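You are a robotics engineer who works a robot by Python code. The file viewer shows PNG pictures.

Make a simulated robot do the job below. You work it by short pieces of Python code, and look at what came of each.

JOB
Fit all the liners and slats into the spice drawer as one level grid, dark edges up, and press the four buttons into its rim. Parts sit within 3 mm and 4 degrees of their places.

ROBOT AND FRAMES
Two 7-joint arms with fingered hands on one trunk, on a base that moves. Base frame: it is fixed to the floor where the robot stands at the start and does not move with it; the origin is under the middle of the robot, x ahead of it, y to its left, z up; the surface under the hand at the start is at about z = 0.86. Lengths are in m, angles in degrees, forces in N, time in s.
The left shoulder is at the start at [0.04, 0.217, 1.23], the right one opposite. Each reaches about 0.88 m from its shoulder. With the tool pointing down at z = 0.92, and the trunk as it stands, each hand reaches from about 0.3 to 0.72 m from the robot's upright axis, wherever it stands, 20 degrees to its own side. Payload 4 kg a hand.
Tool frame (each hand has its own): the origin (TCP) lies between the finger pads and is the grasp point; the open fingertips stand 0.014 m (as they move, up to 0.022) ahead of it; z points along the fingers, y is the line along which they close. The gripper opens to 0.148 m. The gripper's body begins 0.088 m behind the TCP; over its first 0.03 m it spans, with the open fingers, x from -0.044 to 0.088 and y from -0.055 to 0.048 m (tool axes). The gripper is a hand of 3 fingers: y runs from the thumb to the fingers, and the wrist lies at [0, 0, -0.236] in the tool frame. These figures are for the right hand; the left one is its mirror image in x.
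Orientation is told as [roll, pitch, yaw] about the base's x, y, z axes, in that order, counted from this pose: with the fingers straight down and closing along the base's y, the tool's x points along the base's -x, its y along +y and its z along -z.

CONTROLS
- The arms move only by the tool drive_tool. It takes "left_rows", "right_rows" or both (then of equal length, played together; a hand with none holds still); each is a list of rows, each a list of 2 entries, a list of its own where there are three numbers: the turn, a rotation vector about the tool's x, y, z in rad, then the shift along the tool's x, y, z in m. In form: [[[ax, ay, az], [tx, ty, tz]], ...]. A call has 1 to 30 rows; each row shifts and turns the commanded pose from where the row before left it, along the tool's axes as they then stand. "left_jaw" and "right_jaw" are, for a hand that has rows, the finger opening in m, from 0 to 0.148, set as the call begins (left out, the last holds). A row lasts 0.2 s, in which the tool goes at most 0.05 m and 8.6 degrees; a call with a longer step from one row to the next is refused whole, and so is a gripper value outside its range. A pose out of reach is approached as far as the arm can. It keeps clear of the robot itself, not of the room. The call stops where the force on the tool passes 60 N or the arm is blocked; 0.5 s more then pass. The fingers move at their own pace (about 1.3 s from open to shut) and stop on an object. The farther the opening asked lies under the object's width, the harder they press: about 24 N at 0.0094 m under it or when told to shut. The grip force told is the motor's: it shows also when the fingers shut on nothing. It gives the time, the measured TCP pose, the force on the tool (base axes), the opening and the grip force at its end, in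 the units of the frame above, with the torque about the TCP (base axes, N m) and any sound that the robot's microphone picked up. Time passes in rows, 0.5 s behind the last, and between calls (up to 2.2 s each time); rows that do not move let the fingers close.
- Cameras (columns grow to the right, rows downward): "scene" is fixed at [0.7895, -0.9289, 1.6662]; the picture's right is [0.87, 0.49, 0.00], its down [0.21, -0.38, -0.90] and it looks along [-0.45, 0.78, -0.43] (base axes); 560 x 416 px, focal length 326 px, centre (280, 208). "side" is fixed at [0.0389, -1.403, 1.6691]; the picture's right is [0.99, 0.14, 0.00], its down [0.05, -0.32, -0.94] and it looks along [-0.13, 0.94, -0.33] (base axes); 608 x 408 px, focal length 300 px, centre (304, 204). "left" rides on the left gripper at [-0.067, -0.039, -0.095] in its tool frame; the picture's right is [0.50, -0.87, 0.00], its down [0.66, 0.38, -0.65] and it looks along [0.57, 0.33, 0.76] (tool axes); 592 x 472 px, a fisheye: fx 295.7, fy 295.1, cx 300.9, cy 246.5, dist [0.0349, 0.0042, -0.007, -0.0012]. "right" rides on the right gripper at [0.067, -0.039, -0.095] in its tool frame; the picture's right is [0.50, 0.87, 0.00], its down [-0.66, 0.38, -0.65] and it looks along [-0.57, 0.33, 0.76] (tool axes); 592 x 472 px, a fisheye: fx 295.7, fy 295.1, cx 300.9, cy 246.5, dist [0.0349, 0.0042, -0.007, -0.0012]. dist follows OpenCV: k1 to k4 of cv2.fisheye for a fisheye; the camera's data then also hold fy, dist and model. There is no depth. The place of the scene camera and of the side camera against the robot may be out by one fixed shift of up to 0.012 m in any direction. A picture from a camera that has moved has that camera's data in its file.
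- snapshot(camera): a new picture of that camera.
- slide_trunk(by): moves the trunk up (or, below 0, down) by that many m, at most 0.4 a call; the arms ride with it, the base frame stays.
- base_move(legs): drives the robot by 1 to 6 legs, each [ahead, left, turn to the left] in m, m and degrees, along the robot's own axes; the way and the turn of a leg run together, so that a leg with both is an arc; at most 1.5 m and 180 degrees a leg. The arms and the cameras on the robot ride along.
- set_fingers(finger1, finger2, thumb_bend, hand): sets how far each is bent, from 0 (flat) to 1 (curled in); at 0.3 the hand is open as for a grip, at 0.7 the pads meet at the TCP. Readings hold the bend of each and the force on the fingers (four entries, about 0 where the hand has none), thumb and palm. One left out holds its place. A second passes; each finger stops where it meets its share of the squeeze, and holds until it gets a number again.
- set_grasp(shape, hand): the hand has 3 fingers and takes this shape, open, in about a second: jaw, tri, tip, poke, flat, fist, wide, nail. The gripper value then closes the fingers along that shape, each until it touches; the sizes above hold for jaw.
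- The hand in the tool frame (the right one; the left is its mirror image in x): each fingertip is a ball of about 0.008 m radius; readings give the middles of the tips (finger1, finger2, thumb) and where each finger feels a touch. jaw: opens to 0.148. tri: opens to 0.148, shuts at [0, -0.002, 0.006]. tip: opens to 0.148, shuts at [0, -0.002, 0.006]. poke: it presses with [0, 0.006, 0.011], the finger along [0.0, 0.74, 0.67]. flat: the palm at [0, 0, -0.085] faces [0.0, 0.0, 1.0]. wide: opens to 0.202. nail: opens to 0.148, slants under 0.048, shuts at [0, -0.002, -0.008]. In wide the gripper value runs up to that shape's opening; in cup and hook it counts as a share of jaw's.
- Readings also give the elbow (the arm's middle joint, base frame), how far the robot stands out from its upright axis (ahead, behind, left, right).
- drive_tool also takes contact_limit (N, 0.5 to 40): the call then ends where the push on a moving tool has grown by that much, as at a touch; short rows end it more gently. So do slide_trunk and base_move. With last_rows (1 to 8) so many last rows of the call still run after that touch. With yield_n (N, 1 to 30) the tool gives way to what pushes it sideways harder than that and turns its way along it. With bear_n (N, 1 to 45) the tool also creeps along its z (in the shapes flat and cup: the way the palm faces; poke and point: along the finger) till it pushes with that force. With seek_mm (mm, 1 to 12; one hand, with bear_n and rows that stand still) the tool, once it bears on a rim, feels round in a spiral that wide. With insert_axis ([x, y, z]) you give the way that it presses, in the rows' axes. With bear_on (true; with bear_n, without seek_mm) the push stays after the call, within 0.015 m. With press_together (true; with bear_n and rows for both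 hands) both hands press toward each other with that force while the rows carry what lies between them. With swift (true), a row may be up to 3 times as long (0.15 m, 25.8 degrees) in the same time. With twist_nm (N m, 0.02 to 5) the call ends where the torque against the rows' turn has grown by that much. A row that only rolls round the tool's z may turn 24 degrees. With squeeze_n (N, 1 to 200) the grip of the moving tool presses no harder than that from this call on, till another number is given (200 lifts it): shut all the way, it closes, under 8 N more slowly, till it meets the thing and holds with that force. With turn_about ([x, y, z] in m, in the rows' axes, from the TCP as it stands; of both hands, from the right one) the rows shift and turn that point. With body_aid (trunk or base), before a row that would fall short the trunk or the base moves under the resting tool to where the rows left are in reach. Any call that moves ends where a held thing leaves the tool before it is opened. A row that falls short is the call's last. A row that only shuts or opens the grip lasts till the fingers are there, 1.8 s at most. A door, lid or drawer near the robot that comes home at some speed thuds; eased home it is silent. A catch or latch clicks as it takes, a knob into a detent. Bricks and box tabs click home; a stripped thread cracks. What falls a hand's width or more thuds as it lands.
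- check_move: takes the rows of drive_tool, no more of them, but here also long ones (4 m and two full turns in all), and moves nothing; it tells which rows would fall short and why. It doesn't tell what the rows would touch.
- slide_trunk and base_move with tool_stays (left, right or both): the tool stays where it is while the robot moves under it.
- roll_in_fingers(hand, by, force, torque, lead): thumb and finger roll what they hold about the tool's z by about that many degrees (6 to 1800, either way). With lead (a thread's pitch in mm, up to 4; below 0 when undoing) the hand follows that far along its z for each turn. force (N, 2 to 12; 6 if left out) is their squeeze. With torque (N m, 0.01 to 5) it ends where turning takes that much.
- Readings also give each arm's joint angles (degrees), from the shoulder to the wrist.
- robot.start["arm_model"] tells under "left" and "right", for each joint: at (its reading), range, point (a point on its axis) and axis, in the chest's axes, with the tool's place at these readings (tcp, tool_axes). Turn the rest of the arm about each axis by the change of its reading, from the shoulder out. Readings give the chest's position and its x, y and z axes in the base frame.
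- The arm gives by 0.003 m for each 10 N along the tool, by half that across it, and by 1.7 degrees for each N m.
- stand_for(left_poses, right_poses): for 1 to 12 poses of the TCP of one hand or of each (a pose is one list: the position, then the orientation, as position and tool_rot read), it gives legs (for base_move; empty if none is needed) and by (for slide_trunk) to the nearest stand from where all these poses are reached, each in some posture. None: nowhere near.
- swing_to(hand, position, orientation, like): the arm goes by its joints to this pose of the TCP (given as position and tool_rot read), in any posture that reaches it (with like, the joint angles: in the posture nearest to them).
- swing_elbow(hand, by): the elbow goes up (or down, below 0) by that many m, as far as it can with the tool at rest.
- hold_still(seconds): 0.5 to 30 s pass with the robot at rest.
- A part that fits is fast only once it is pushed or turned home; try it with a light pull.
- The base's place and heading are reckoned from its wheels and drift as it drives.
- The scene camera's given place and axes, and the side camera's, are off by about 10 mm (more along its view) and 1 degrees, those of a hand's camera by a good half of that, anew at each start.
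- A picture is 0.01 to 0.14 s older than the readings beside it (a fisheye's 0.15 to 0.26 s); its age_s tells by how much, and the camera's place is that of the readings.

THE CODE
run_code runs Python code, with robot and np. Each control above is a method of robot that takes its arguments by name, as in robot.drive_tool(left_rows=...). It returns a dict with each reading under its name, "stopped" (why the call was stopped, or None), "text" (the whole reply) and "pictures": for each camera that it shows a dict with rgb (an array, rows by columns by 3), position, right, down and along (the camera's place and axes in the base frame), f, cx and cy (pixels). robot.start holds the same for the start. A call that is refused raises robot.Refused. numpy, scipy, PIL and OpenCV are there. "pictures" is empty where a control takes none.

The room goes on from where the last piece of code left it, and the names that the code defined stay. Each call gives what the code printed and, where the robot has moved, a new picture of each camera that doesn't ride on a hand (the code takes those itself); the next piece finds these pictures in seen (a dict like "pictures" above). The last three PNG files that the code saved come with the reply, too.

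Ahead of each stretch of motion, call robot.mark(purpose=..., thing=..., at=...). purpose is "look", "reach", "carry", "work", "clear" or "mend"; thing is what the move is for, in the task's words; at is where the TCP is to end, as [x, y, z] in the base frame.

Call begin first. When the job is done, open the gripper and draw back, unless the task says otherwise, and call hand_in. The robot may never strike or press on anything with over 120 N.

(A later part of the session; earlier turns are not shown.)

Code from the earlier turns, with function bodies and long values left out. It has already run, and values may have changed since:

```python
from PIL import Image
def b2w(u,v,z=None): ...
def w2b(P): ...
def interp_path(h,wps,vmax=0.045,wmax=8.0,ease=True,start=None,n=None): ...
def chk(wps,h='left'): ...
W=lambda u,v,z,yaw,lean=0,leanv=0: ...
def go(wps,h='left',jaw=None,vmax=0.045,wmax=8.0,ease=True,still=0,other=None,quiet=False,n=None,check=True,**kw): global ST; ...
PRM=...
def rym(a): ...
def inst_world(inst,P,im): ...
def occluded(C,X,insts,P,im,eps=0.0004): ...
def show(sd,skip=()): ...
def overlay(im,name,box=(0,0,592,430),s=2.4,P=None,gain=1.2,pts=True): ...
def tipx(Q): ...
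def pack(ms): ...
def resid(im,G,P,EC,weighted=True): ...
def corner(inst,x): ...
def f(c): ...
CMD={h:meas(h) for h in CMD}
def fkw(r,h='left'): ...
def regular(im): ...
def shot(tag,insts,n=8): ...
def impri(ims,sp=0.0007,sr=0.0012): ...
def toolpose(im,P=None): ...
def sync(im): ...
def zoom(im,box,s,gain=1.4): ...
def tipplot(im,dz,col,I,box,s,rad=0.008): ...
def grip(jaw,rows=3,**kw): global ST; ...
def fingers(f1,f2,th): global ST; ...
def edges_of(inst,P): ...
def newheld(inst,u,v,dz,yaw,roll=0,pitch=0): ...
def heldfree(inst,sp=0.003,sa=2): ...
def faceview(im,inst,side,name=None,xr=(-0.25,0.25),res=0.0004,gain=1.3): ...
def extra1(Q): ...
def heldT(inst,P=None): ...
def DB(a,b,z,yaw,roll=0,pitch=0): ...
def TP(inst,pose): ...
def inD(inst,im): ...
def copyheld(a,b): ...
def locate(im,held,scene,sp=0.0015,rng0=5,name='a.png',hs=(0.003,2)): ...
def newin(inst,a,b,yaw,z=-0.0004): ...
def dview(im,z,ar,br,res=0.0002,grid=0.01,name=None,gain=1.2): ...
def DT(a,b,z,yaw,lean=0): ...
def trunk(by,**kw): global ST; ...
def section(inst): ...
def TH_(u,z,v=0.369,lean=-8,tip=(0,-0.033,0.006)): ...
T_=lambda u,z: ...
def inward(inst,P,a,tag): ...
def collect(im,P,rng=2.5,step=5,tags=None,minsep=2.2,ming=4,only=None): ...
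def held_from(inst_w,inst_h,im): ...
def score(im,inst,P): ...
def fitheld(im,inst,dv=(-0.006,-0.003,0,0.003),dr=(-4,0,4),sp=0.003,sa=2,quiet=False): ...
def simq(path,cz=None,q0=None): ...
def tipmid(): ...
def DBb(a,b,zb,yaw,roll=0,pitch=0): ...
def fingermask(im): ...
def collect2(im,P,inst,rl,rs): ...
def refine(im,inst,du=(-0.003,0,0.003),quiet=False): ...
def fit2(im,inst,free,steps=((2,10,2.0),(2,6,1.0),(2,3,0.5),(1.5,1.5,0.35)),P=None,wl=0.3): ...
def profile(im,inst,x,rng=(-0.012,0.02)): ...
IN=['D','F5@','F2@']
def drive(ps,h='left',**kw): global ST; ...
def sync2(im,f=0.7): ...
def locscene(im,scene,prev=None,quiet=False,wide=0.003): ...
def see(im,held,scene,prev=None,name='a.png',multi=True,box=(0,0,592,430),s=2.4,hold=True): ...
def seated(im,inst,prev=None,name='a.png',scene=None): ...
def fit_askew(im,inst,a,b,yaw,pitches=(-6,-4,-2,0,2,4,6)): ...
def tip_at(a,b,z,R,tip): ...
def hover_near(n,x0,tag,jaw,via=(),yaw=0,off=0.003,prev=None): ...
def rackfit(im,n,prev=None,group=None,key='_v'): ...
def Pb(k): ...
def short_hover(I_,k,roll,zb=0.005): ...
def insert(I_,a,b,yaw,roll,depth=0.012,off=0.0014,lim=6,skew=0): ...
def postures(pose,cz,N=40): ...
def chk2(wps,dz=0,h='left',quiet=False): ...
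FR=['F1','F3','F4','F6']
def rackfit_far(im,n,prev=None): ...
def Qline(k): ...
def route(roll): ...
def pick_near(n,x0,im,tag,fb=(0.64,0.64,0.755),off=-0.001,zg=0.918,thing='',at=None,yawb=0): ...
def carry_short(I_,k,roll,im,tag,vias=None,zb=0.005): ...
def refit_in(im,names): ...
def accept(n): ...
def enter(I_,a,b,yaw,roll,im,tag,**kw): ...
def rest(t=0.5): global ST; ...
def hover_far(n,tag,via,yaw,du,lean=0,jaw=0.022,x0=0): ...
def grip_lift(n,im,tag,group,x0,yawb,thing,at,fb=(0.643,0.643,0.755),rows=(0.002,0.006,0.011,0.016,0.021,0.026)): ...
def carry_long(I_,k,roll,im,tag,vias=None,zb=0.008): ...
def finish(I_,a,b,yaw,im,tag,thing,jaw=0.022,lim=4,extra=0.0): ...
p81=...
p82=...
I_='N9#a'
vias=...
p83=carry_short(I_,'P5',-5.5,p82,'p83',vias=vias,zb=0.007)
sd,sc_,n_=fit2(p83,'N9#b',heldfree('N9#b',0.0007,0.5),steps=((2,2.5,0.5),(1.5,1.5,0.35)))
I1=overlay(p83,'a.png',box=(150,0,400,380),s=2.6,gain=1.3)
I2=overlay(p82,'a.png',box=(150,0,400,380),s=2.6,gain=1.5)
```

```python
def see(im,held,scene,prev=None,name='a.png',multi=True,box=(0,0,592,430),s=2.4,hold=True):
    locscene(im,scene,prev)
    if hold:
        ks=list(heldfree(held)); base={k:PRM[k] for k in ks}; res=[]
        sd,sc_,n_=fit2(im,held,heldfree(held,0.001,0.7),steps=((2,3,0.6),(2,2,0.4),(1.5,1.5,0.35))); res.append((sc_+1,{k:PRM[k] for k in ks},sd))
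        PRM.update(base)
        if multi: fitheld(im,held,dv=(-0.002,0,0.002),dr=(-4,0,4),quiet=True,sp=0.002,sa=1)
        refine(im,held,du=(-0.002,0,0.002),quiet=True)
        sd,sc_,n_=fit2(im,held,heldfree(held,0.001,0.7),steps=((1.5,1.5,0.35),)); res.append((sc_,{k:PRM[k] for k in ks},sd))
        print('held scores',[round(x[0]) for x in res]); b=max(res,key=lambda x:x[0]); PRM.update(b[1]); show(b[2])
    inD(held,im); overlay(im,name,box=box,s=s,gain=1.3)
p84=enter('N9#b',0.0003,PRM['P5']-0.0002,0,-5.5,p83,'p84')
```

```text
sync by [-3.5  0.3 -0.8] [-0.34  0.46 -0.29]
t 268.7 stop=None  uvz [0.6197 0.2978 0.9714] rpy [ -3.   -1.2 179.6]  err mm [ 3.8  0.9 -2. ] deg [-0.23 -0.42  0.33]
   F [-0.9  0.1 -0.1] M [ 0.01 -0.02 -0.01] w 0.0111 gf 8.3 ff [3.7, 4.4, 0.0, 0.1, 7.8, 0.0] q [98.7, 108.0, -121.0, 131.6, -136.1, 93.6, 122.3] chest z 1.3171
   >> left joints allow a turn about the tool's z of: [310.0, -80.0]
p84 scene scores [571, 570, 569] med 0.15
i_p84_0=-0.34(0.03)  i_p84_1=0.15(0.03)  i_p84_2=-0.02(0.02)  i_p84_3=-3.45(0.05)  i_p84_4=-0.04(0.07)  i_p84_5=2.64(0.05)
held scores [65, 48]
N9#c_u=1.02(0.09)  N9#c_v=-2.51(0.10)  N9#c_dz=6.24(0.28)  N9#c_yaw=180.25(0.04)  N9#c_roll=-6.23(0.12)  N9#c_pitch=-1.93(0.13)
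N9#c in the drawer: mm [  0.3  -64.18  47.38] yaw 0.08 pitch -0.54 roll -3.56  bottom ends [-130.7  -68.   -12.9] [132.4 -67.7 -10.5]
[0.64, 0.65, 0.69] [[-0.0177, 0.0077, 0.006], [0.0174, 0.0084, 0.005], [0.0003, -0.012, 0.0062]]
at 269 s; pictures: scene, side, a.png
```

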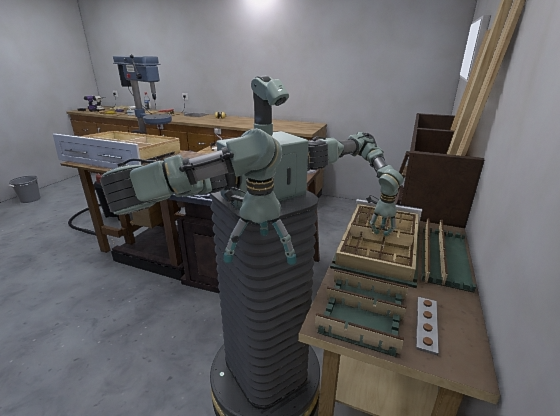

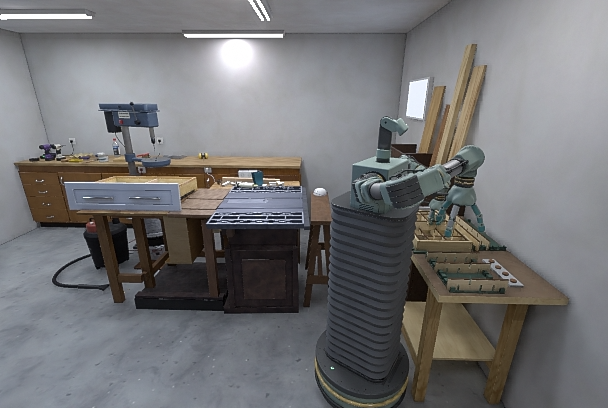

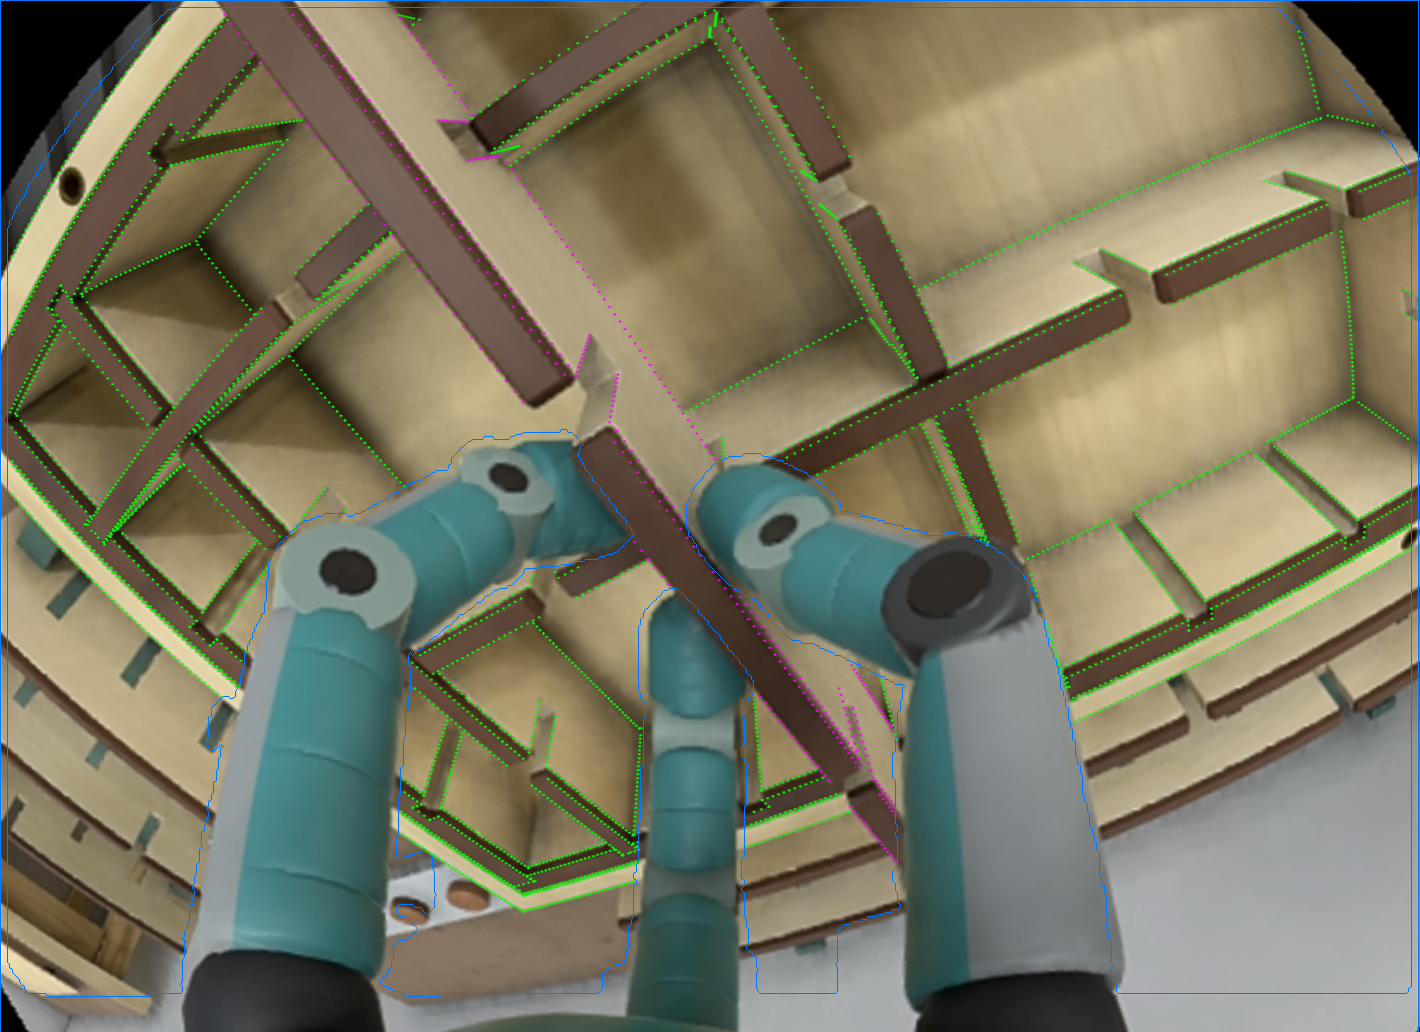

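```python
p85=finish('N9#c',0.0002,PRM['P5']-0.0002,0,p84,'p85','short slat with two upper slots',extra=0.001)
```

```text
sync by [0.1 1.2 0.3] [-0.39 -0.16  0.25]
t 270.4 stop=None  uvz [0.6176 0.2942 0.9475] rpy [ -6.3  -1.7 179.7]  err mm [ 1.9 -1.1 -1. ] deg [ 0.07 -0.24  0.04]
   F [-0.4  0.   0.6] M [-0.05 -0.03 -0.02] w 0.0111 gf 9.1 ff [3.6, 5.7, 0.0, 0.0, 7.9, 0.1] q [92.4, 102.2, -123.3, 130.6, -138.6, 87.7, 131.3] chest z 1.3184
   >> left joints allow a turn about the tool's z of: [310.0, -60.0]
t 271.6 stop=None  uvz [0.6177 0.2941 0.9478] rpy [ -6.2  -1.7 179.8]  err mm [ 2.  -1.2 -0.7] deg [-0.03 -0.24  0.15]
   F [-0.5 -0.1  1.7] M [-0.06 -0.01  0.01] w 0.0195 gf 0.0 ff [0.0, 1.1, 0.1, 0.1, 0.0, 0.0] q [92.4, 102.1, -123.3, 130.5, -138.5, 87.8, 131.3] chest z 1.3184
   >> left joints allow a turn about the tool's z of: [310.0, -60.0]
   tips [[-0.0182, 0.0084, 0.0057], [0.0189, 0.0084, 0.0056], [-0.0004, -0.0149, 0.0071]] touch [None, [0.0151, 0.0119, 0.0135], None] mean F [0.04 0.09 0.92]
p85 scene scores [581, 581, 581] med 0.15
i_p85_0=0.10(0.02)  i_p85_1=0.16(0.03)  i_p85_2=-0.03(0.02)  i_p85_3=-2.28(0.04)  i_p85_4=0.94(0.05)  i_p85_5=1.07(0.05)
[109, 109, 108, 108, 107]
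N9@ in the drawer: mm [  0.88 -68.07  -1.94] yaw 0.02 pitch 0.38 roll 0.26  bottom ends [-131.   -67.8  -60.3] [132.  -67.8 -62. ]
at 272 s; pictures: scene, side, a.png
```

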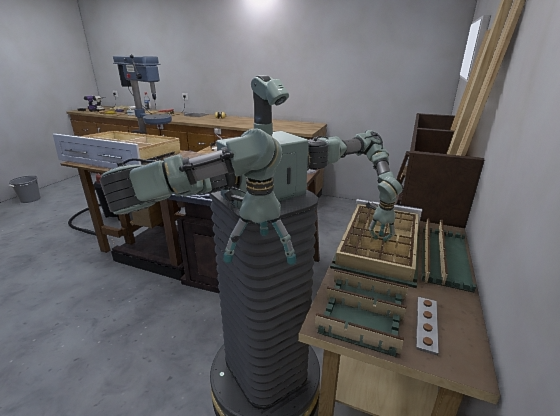

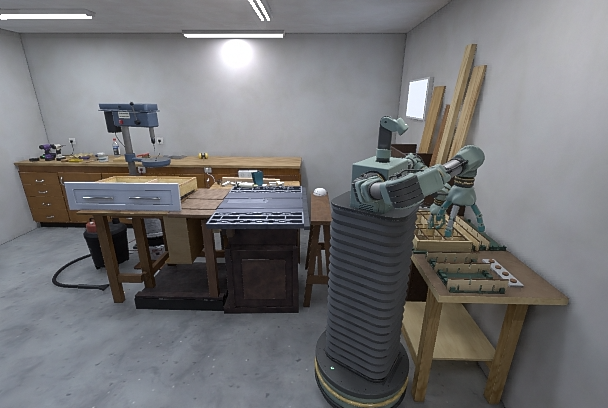

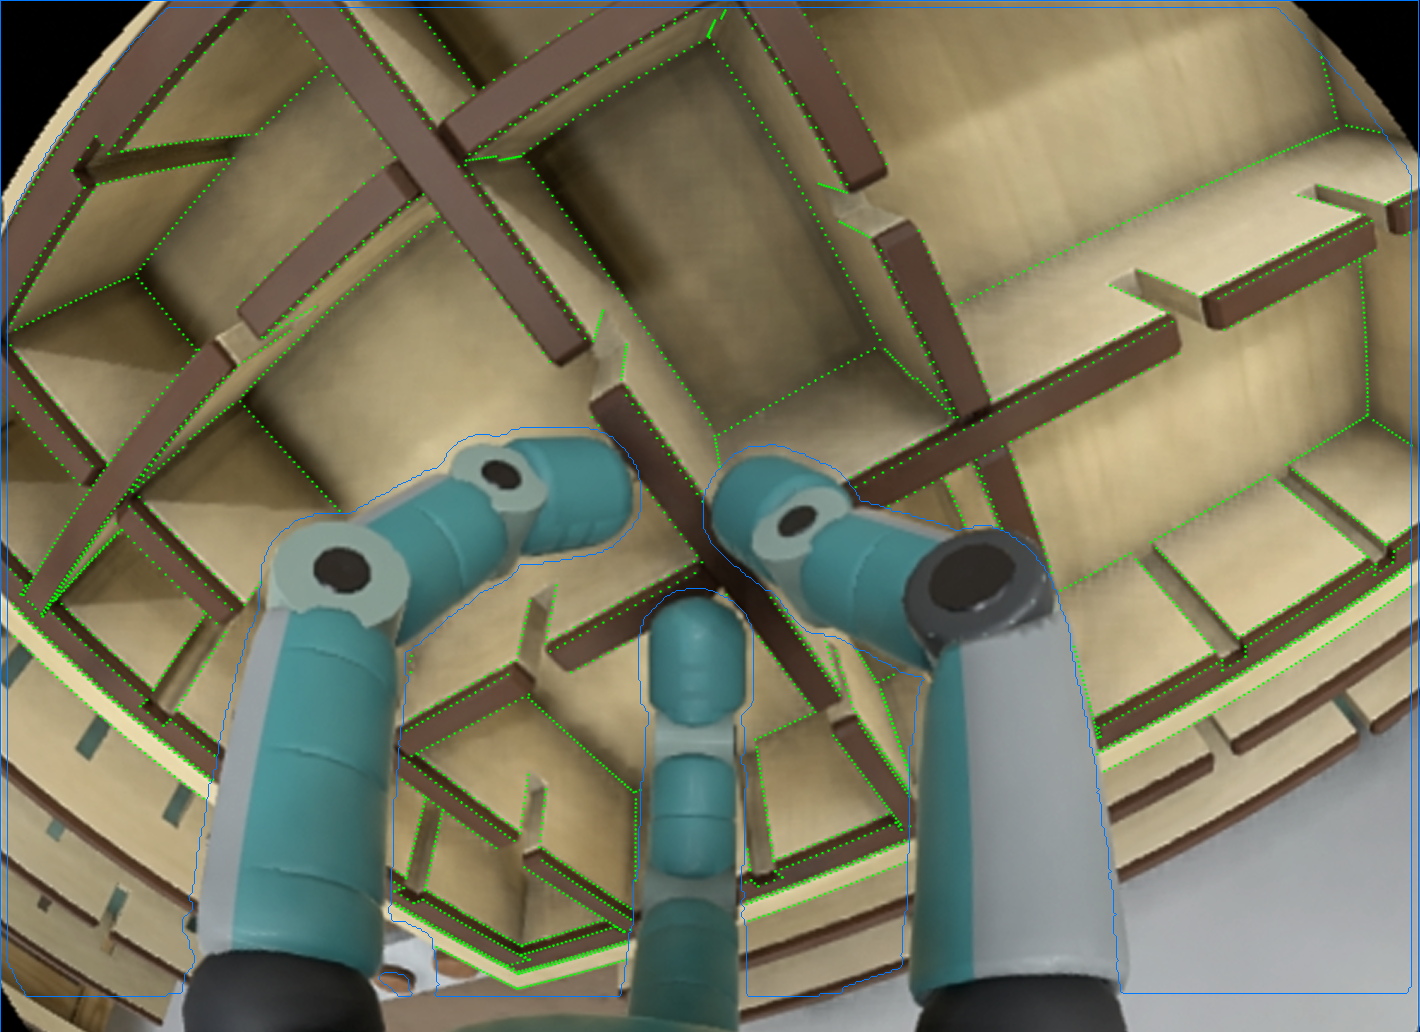

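```python
accept('N9@'); sync2(p85,0.4)
robot.mark(purpose='reach',thing='long slat with three upper slots',at=[float(x) for x in b2w(0.875,0.374,0.918)])
p0,R_=CMD['left']
PRM['F3_u']=0.8749; PRM['F3_roll']=0.7
via=[(p0+b2w(0.008,0.002,0.02),R_),W(0.76,0.345,0.985,228)]
chk(via+[W(0.86,0.374,0.963,269.7),W(0.878,0.374,0.948,269.7),W(0.875,0.374,0.918,269.7),W(0.872,0.374,1.02,269.7),W(0.80,0.37,1.025,262),W(0.735,0.365,1.025,235),W(0.72,0.365,1.025,160),W(0.70,0.365,1.02,100),W(0.688,0.365,0.99,90)])
p86=hover_far('F3','p86',via,270,0.0035)
```

```text
sync by [-0.3 -0.  -0. ] [ 0.08 -0.04  0.03]
every row is in reach
left fingertips at the last pose, as now bent (base frame): [[0.631, 0.461, 0.982], [0.635, 0.424, 0.983], [0.656, 0.446, 0.981]]
t 275.0 stop=None  uvz [0.8822 0.3734 0.9463] rpy [ -0.1   0.1 -90.3]  err mm [ 3.8 -0.8 -1.7] deg [0.1 0.1 0. ]
   F [0.3 0.6 0.3] M [ 0.01 -0.02  0.01] w 0.0223 gf 0.2 ff [0.1, 0.0, 0.1, 0.1, 0.1, 0.1] q [87.0, 76.9, -118.0, 56.9, -93.7, 75.3, 168.8] chest z 1.3186
   >> left joints allow a turn about the tool's z of: [340.0, 0.0]
p86 scene scores [364, 364, 363] med 0.28
i_p86_0=-0.00(0.05)  i_p86_1=0.07(0.06)  i_p86_2=0.04(0.02)  i_p86_3=-3.54(0.06)  i_p86_4=-3.53(0.14)  i_p86_5=0.65(0.09)
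F1 814.4 364.0 roll -0.2; F3 875.1 374.4 roll 0.1;
[[-0.0168, 0.0091, 0.0061], [0.0158, 0.0104, 0.0056], [-0.0002, -0.0193, 0.0057]] [0.8779 0.3708 0.9467]
at 275 s; pictures: scene, side, a.png
```

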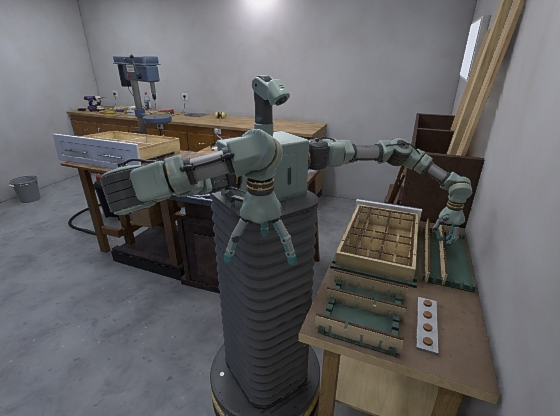

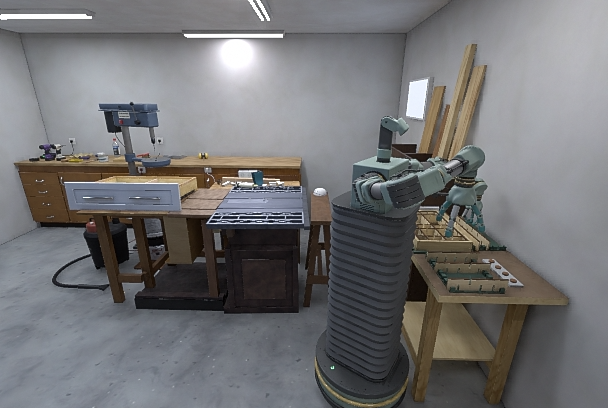

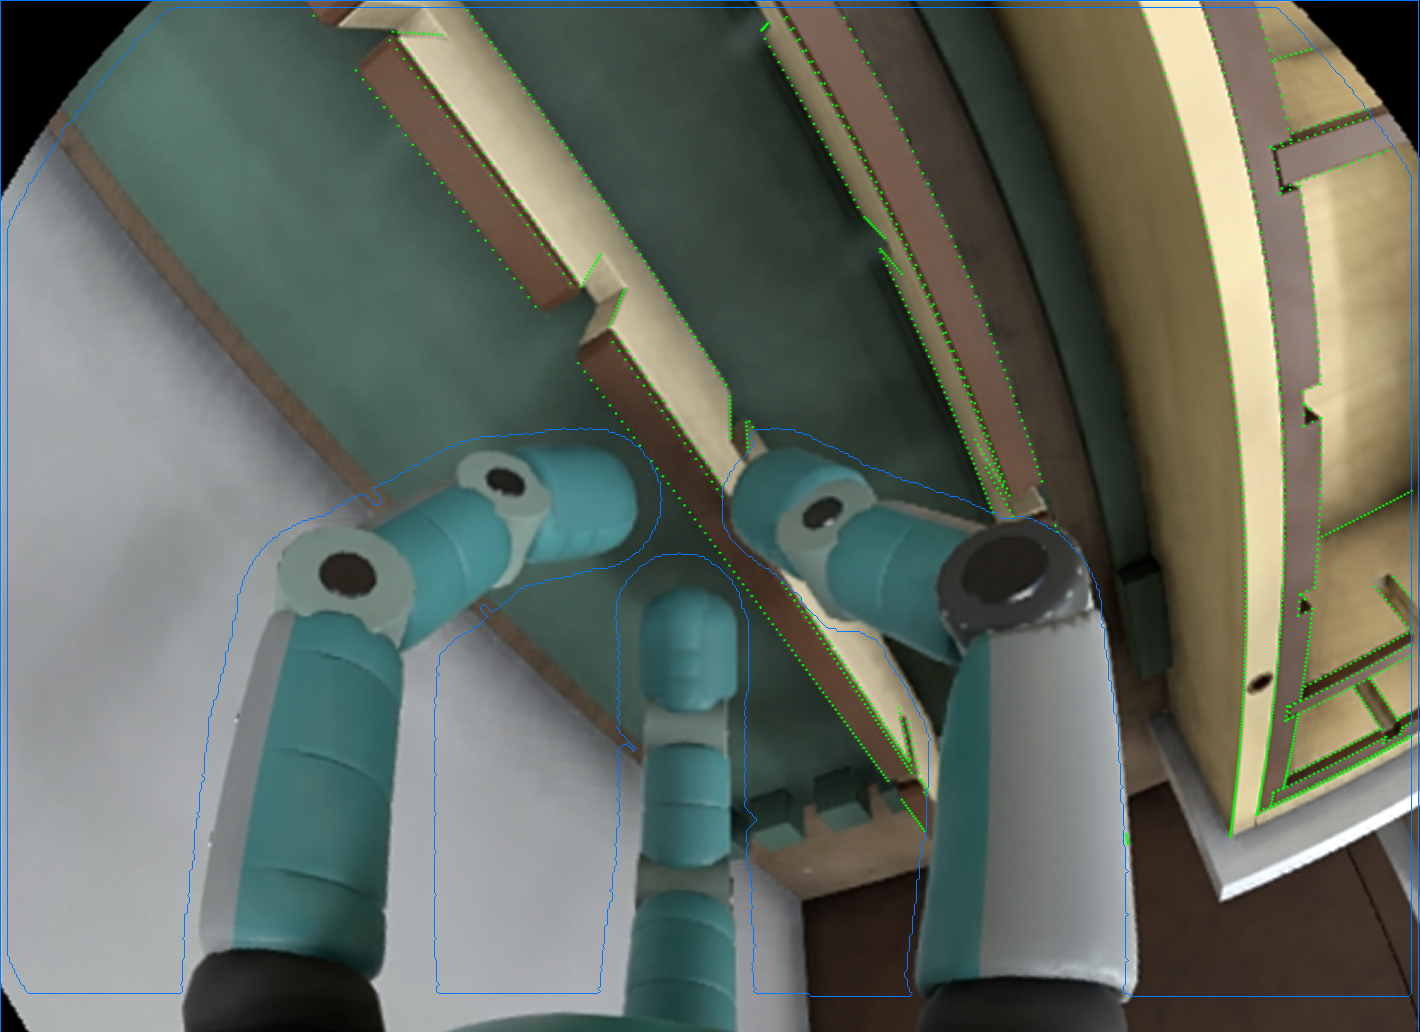

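```python
sync2(p86,0.8); u=PRM['F3_u']; v=PRM['F3_v']
r=go([W(u+0.0035,v,0.938,269.7),W(u+0.0035,v,0.928,269.7),W(u-0.001,v,0.9175,269.7)],vmax=0.005,contact_limit=3.5,ease=False)
print(r['left_fingertips'],r.get('left_touch'))
if not r['stopped']: p87=grip_lift('F3',p86,'p87',FR,0,0,'long slat with three upper slots',DT(PRM['Qd'],0,0.015,90)[0],rows=(0.002,0.006,0.011,0.016,0.021,0.028,0.040,0.055,0.068,0.078))
```

```text
sync by [-0.4 -2.7 -1. ] [0.06 0.13 0.05]
t 277.7 stop=None  uvz [0.8773 0.3774 0.9178] rpy [  0.1   0.2 -90.4]  err mm [3.2 3.  0.3] deg [ 0.2 -0.1 -0.1]
   F [ 0.2 -0.4 -0.5] M [ 0.    0.01 -0.01] w 0.0223 gf 0.2 ff [0.4, 0.1, 0.1, 0.0, 0.0, 0.1] q [80.8, 75.5, -117.0, 54.8, -88.8, 70.0, 168.8] chest z 1.3186
   >> left joints allow a turn about the tool's z of: [340.0, 0.0]
[[-0.0165, 0.0102, 0.0061], [0.0158, 0.0104, 0.0056], [-0.0002, -0.0193, 0.0057]] [[-0.0169, 0.0016, 0.0072], None, None]
t 278.8 stop=None  uvz [0.8774 0.3775 0.9174] rpy [  0.1   0.3 -90.4]  err mm [ 3.3  3.1 -0.1] deg [ 0.3 -0.1 -0.1]
   F [-0.6 -0.  -0.3] M [0.02 0.03 0.02] w 0.01 gf 17.2 ff [8.5, 8.6, 0.1, 0.1, 16.8, 0.0] q [80.8, 75.4, -117.0, 54.8, -88.8, 69.9, 168.9] chest z 1.3186
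   bend [0.63, 0.63, 0.7] tips [[-0.0173, 0.012, 0.0065], [0.0172, 0.0118, 0.0062], [0.0003, -0.0059, 0.0049]] touch [[-0.0163, 0.0057, 0.006], [0.0168, 0.0057, 0.0062], [0.0007, -0.0028, 0.0049]]
relief -0.6075173744095246
t 281.4 stop=None  uvz [0.8767 0.3764 0.9949] rpy [  0.1   0.2 -90.4]  err mm [ 3.1  2.  -0.6] deg [ 0.2 -0.1 -0.1]
   F [-0.3 -0.1 -1.6] M [-0.01 -0.01 -0.01] w 0.0096 gf 17.2 ff [8.6, 8.6, 0.1, 0.0, 17.1, 0.0] q [95.2, 81.4, -115.6, 62.8, -104.6, 85.4, 168.6] chest z 1.3187
   >> left joints allow a turn about the tool's z of: [340.0, 0.0]
[0.64, 0.64, 0.69] [[-0.0169, 0.0109, 0.0061], [0.0168, 0.0104, 0.006], [-0.0005, -0.0066, 0.0045]] [[-0.0166, 0.0055, 0.0057], [0.0159, 0.0049, 0.0057], [-0.0001, -0.0023, 0.0041]]
p87 scene scores [317, 317, 317] med 0.21
i_p87_0=-0.09(0.08)  i_p87_1=0.10(0.08)  i_p87_2=0.01(0.03)  i_p87_3=-3.33(0.12)  i_p87_4=-3.71(0.19)  i_p87_5=0.29(0.23)
held scores [76, 76]
F3#a_u=-1.21(0.06)  F3#a_v=3.12(0.09)  F3#a_dz=7.65(0.19)  F3#a_yaw=-0.00(0.05)  F3#a_roll=-1.55(0.09)  F3#a_pitch=0.04(0.12)
F3#a in the drawer: mm [260.59  11.09  69.52] yaw -90.00 pitch 0.11 roll -1.58  bottom ends [259.  242.1  10.8] [ 258.9 -219.7    9.9]
at 281 s; pictures: scene, side, a.png
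```

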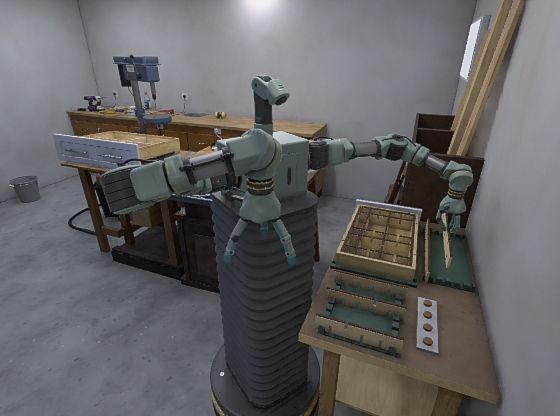

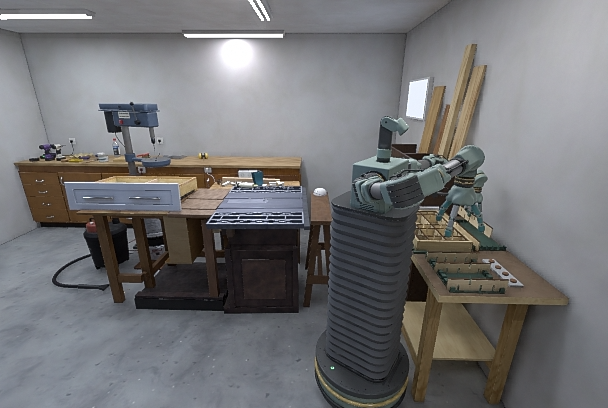

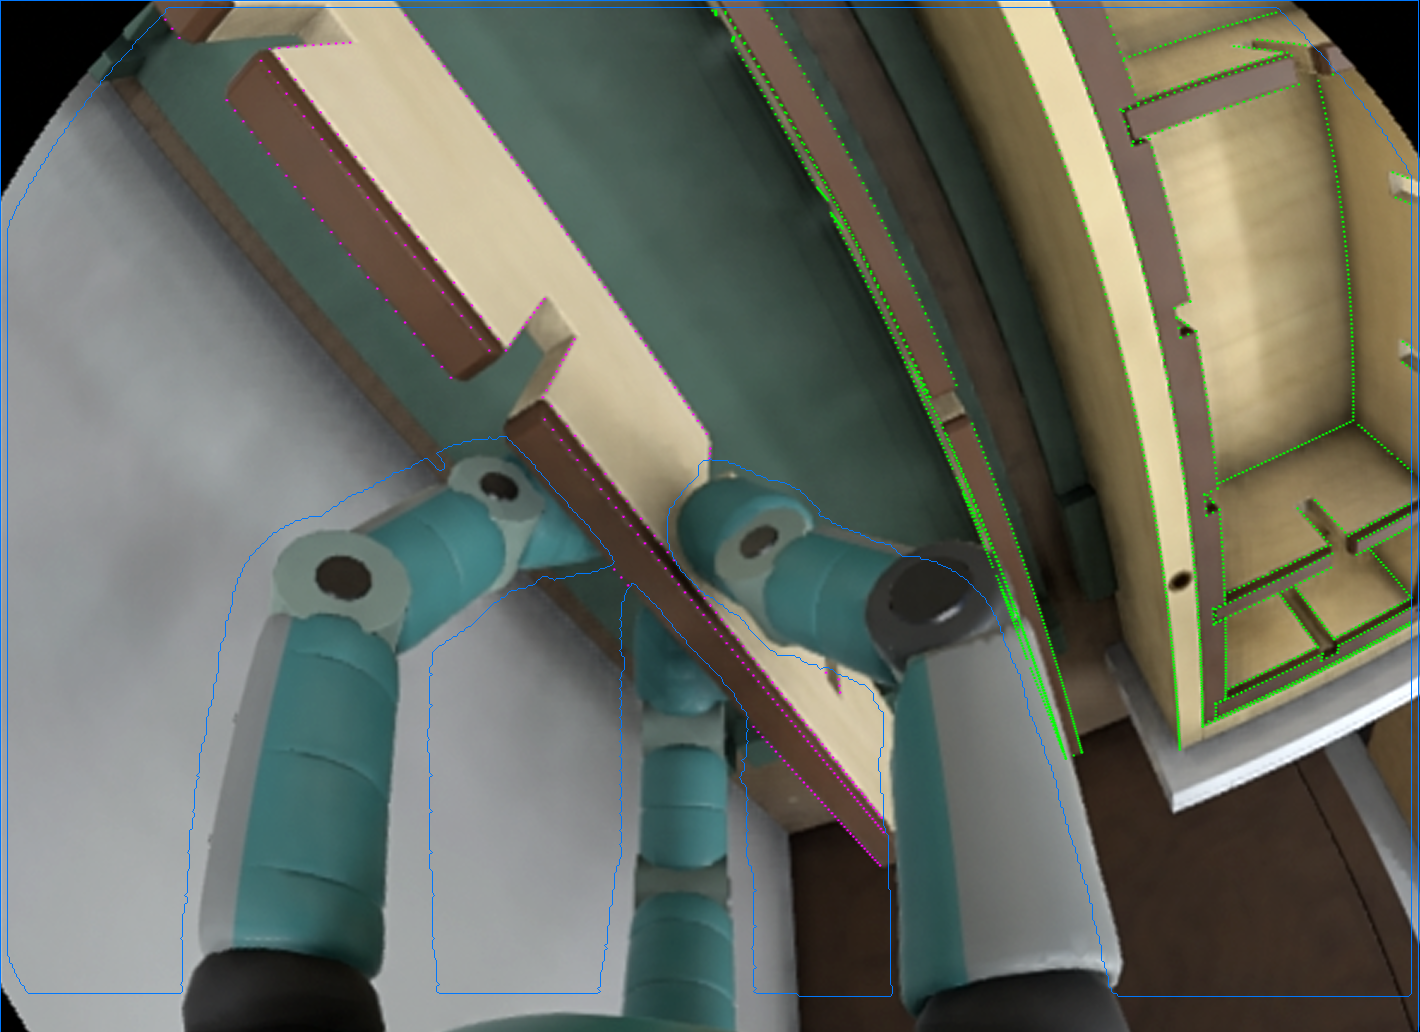

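```python
I_='F3#a'; aq,sk=Qline('Qd')
vias=[W(0.85,0.372,1.015,268),W(0.785,0.366,1.02,250),W(0.735,0.362,1.022,215),W(0.715,0.362,1.022,160),W(0.70,0.364,1.02,110),TP(I_,DBb(aq+0.004,0,0.02,91,roll=-5))]
t_,Rh=heldT(I_); ends=[]
for p_,R_ in interp_path('left',vias,vmax=0.03):
    for s in(-1,1): ends.append(w2b(p_+R_@(t_+Rh@np.array([s*0.231,0,-0.06]))))
ends=np.array(ends); print('u',ends[:,0].min(),ends[:,0].max(),'v',ends[:,1].min(),ends[:,1].max(),'zmin',ends[:,2].min(),'col',np.hypot(ends[:,0]-0.41,ends[:,1]-0.09).min())
assert ends[:,0].max()<0.975 and ends[:,1].max()<0.612
p88=carry_long(I_,'Qd',-5.5,p87,'p88',vias=vias)
refit_in(p88,['N3@','N7@','N4@','F6@','N6@','N2@','F4@','N9@']); inD('F3#b',p88); print(Qline('Qd'))
```

```text
u 0.491709830557113 0.9555103518097827 v 0.13359474593607562 0.6054802784903561 zmin 0.9519909297038239 col 0.19780717159651764
sync by [-0.6 -0.6 -0.5] [ 0.04  0.01 -0.01]
t 287.0 stop=None  uvz [0.6894 0.3688 0.9929] rpy [-4.2  0.  90.1]  err mm [2.4 3.2 0.6] deg [-0.04 -0.25  0.44]
   F [-0.1  0.1 -0.9] M [ 0.01 -0.02  0.01] w 0.0095 gf 17.2 ff [8.6, 8.5, 0.0, 0.0, 17.1, 0.0] q [81.4, 111.5, -101.0, 115.9, -121.6, 80.5, 17.1] chest z 1.3095
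   >> left joints allow a turn about the tool's z of: [200.0, -190.0]
p88 scene scores [465, 464] med 0.17
i_p88_0=0.11(0.03)  i_p88_1=-0.11(0.04)  i_p88_2=-0.02(0.02)  i_p88_3=0.27(0.09)  i_p88_4=0.67(0.10)  i_p88_5=2.28(0.11)
held scores [48, 47]
F3#b_u=-0.90(0.07)  F3#b_v=2.91(0.11)  F3#b_dz=7.22(0.20)  F3#b_yaw=0.00(0.06)  F3#b_roll=-1.44(0.12)  F3#b_pitch=0.14(0.13)
F3#b in the drawer: mm [71.45  4.3  68.21] yaw 90.28 pitch 0.03 roll -5.80  bottom ends [  78.5 -226.6    9.4] [ 76.3 235.2   9.2]
[0.64, 0.64, 0.69] [[-0.0162, 0.0107, 0.0062], [0.0168, 0.0104, 0.006], [0.0, -0.0082, 0.0051]]
p88 660 median |r| 0.15 px
N3@ a0.8 b-232.7 y0.02  N7@ a1.0 b232.6 y0.00  N4@ a0.8 b-8.3 y0.01  F6@ a16.9 b-0.1 y0.07  N6@ a0.5 b167.4 y-0.06  N2@ a0.7 b-175.3 y-0.01  F4@ a-81.3 b-0.2 y0.02  N9@ a0.7 b-67.8 y0.04
F3#b in the drawer: mm [71.36  4.32 68.38] yaw 90.26 pitch 0.01 roll -5.84  bottom ends [  78.4 -226.6    9.5] [ 76.4 235.3   9.4]
(np.float64(0.07241769203104352), np.float64(-0.0305070405450416))
at 287 s; pictures: scene, side, a.png
```

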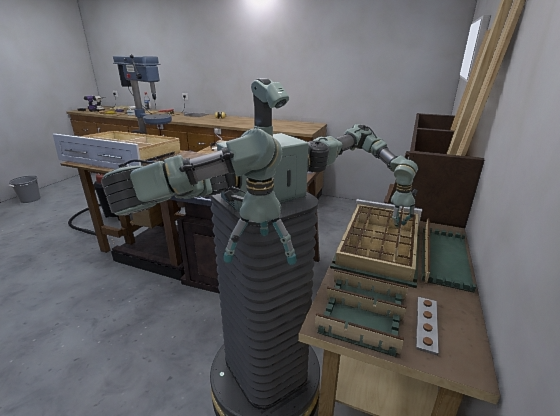

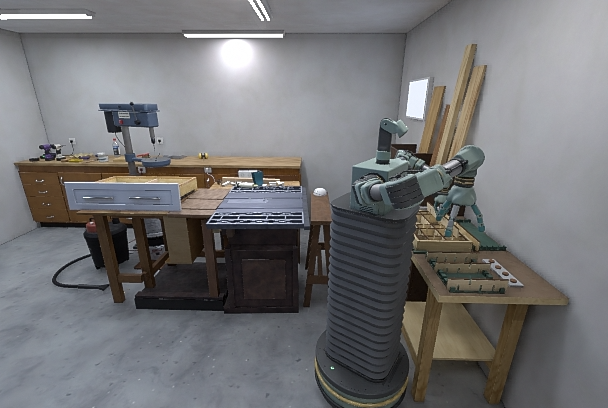

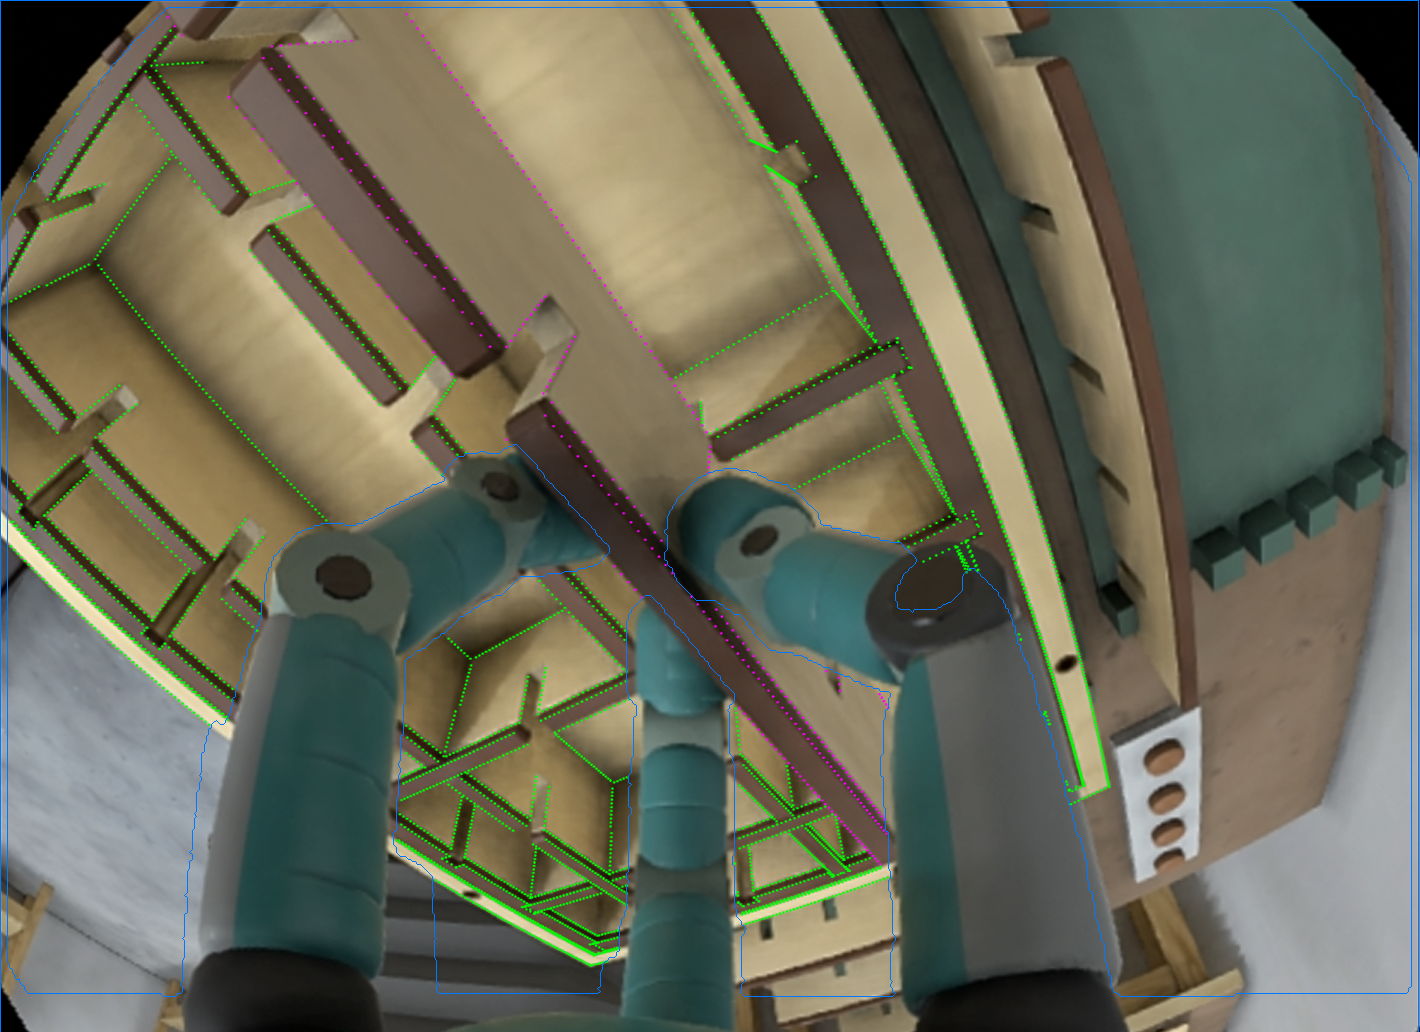

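```python
aq,sk=Qline('Qd')
p89=enter('F3#b',aq,-0.0002,90,-5.5,p88,'p89',off=0.0015,skew=sk,lim=5)
```

```text
sync by [2.7 3.8 1.7] [ 0.08 -0.41  0.26]
t 290.2 stop=None  uvz [0.6902 0.3656 0.9712] rpy [ 0.2 -0.2 89.3]  err mm [ 1.2  0.3 -1.5] deg [ 0.06  0.13 -0.36]
   F [-0.4  0.  -1.2] M [-0.03  0.02  0.02] w 0.0096 gf 17.2 ff [8.8, 8.3, 0.1, 0.0, 17.0, 0.1] q [79.9, 107.4, -103.3, 111.7, -118.9, 80.1, 15.9] chest z 1.3095
   >> left joints allow a turn about the tool's z of: [190.0, -190.0]
p89 scene scores [522, 522, 522] med 0.14
i_p89_0=0.16(0.03)  i_p89_1=-0.06(0.04)  i_p89_2=0.06(0.02)  i_p89_3=-0.32(0.06)  i_p89_4=-0.33(0.08)  i_p89_5=1.04(0.09)
held scores [47, 45]
F3#c_u=-0.96(0.08)  F3#c_v=2.86(0.14)  F3#c_dz=7.29(0.25)  F3#c_yaw=0.22(0.07)  F3#c_roll=-0.93(0.18)  F3#c_pitch=0.19(0.15)
F3#c in the drawer: mm [71.95  0.29 46.28] yaw 90.00 pitch -0.18 roll -0.86  bottom ends [  72.9 -230.4  -13.6] [ 72.8 231.4 -12.2]
[0.64, 0.64, 0.69] [[-0.0162, 0.0107, 0.0062], [0.016, 0.0103, 0.0063], [0.0, -0.0082, 0.0051]]
at 290 s; pictures: scene, side, a.png
```

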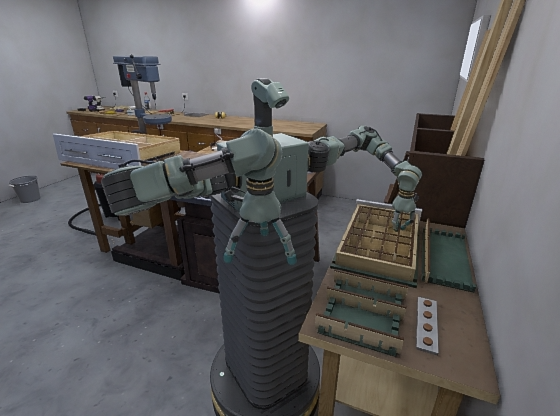

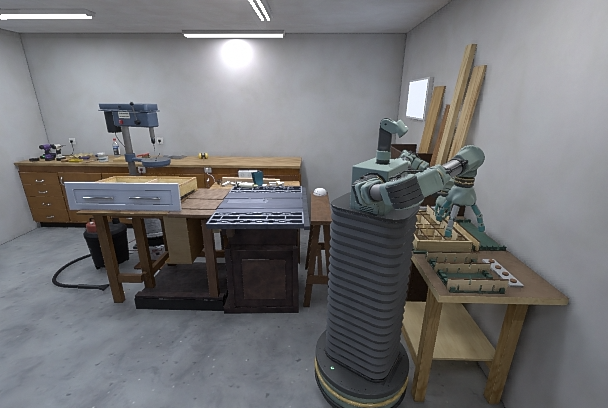

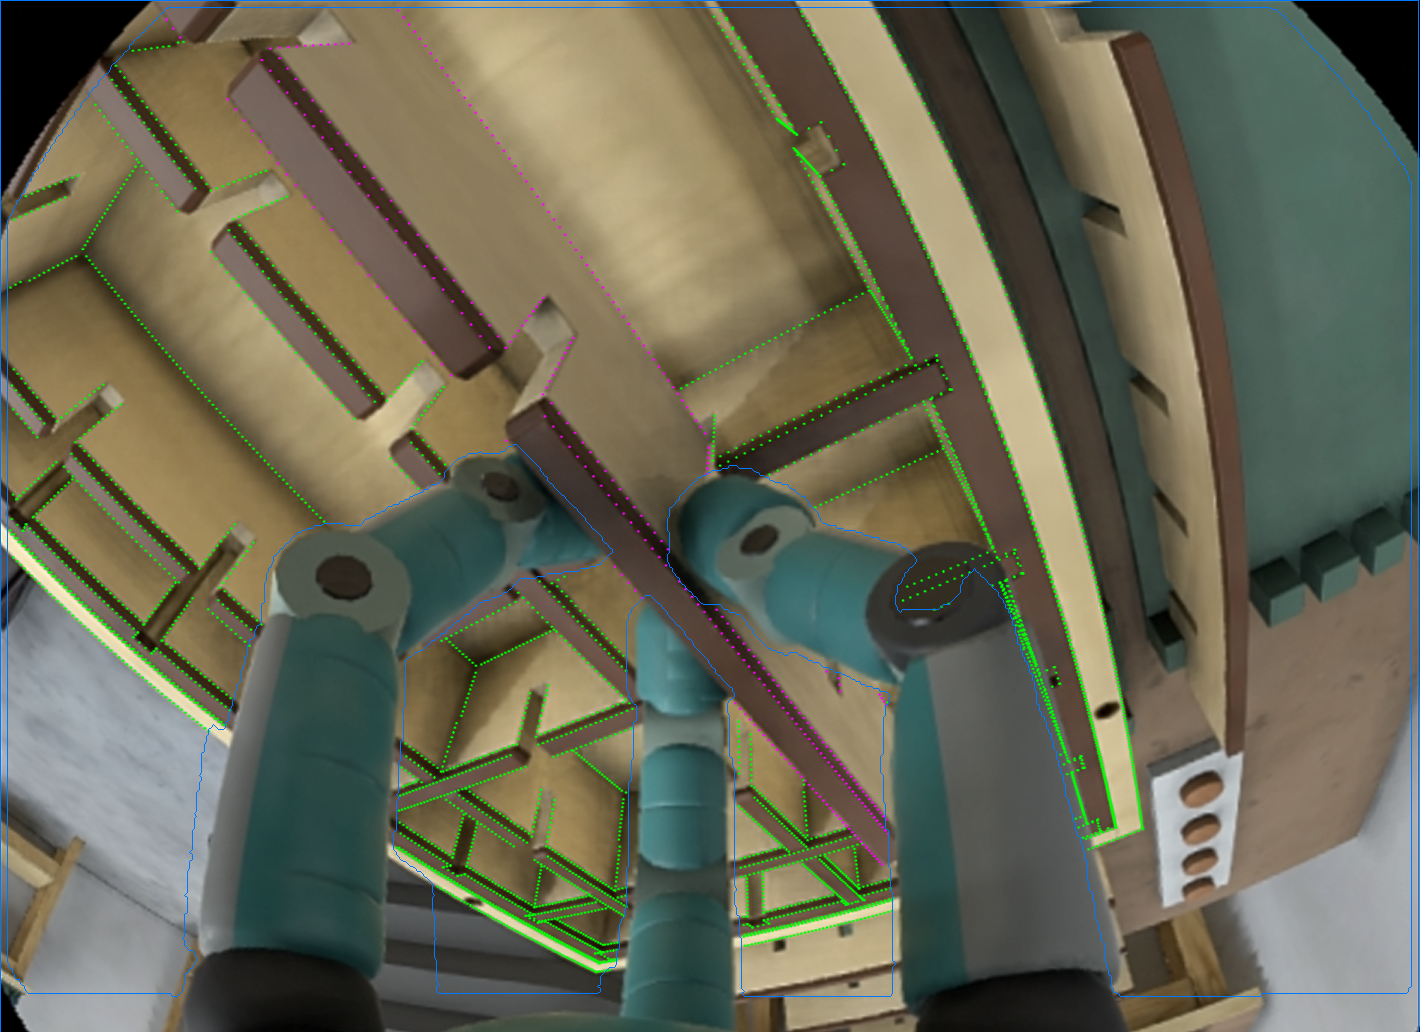

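```python
p90=finish('F3#c',aq+0.0002,-0.0001,90.0,p89,'p90','long slat with three upper slots',extra=0.0005)
```

```text
sync by [ 0.6  0.4 -0.7] [ 0.16  0.01 -0.13]
t 291.8 stop=None  uvz [0.6898 0.3649 0.9461] rpy [ 0.8  0.  89.5]  err mm [-0.6 -0.6 -2.1] deg [-0.19 -0.13  0.03]
   F [-0.1 -0.5 -1. ] M [-0.03 -0.05  0.03] w 0.0096 gf 17.5 ff [8.6, 8.5, 0.0, 0.1, 17.1, 0.0] q [79.3, 105.3, -107.2, 109.6, -117.5, 75.0, 17.8] chest z 1.3095
   >> left joints allow a turn about the tool's z of: [190.0, -160.0]
t 293.6 stop=None  uvz [0.6901 0.3647 0.9459] rpy [ 0.8  0.  89.5]  err mm [-0.4 -0.7 -2.3] deg [-0.19 -0.13  0.03]
   F [-0.8 -0.4  1.5] M [-0.01 -0.01  0.02] w 0.0226 gf 0.1 ff [0.4, 0.4, 0.0, 0.0, 0.8, 0.0] q [79.3, 105.2, -107.3, 109.4, -117.4, 75.0, 17.7] chest z 1.3095
   >> left joints allow a turn about the tool's z of: [190.0, -160.0]
   tips [[-0.0171, 0.0094, 0.006], [0.0165, 0.0095, 0.0056], [0.0002, -0.0192, 0.0054]] touch [[-0.018, 0.0055, 0.015], [0.018, 0.0049, 0.0153], [0.004, -0.0215, 0.0144]] mean F [-0.26  0.08  0.2 ]
p90 scene scores [563, 563, 562] med 0.17
i_p90_0=0.07(0.02)  i_p90_1=0.03(0.03)  i_p90_2=-0.01(0.02)  i_p90_3=0.37(0.04)  i_p90_4=0.03(0.07)  i_p90_5=2.28(0.07)
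[109, 109, 106, 85, 67]
F3@ in the drawer: mm [72.47 -0.21 -1.28] yaw 90.15 pitch 0.10 roll 0.17  bottom ends [  72.9 -231.2  -60.1] [ 71.7 230.6 -60.9]
at 294 s; pictures: scene, side, a.png
```

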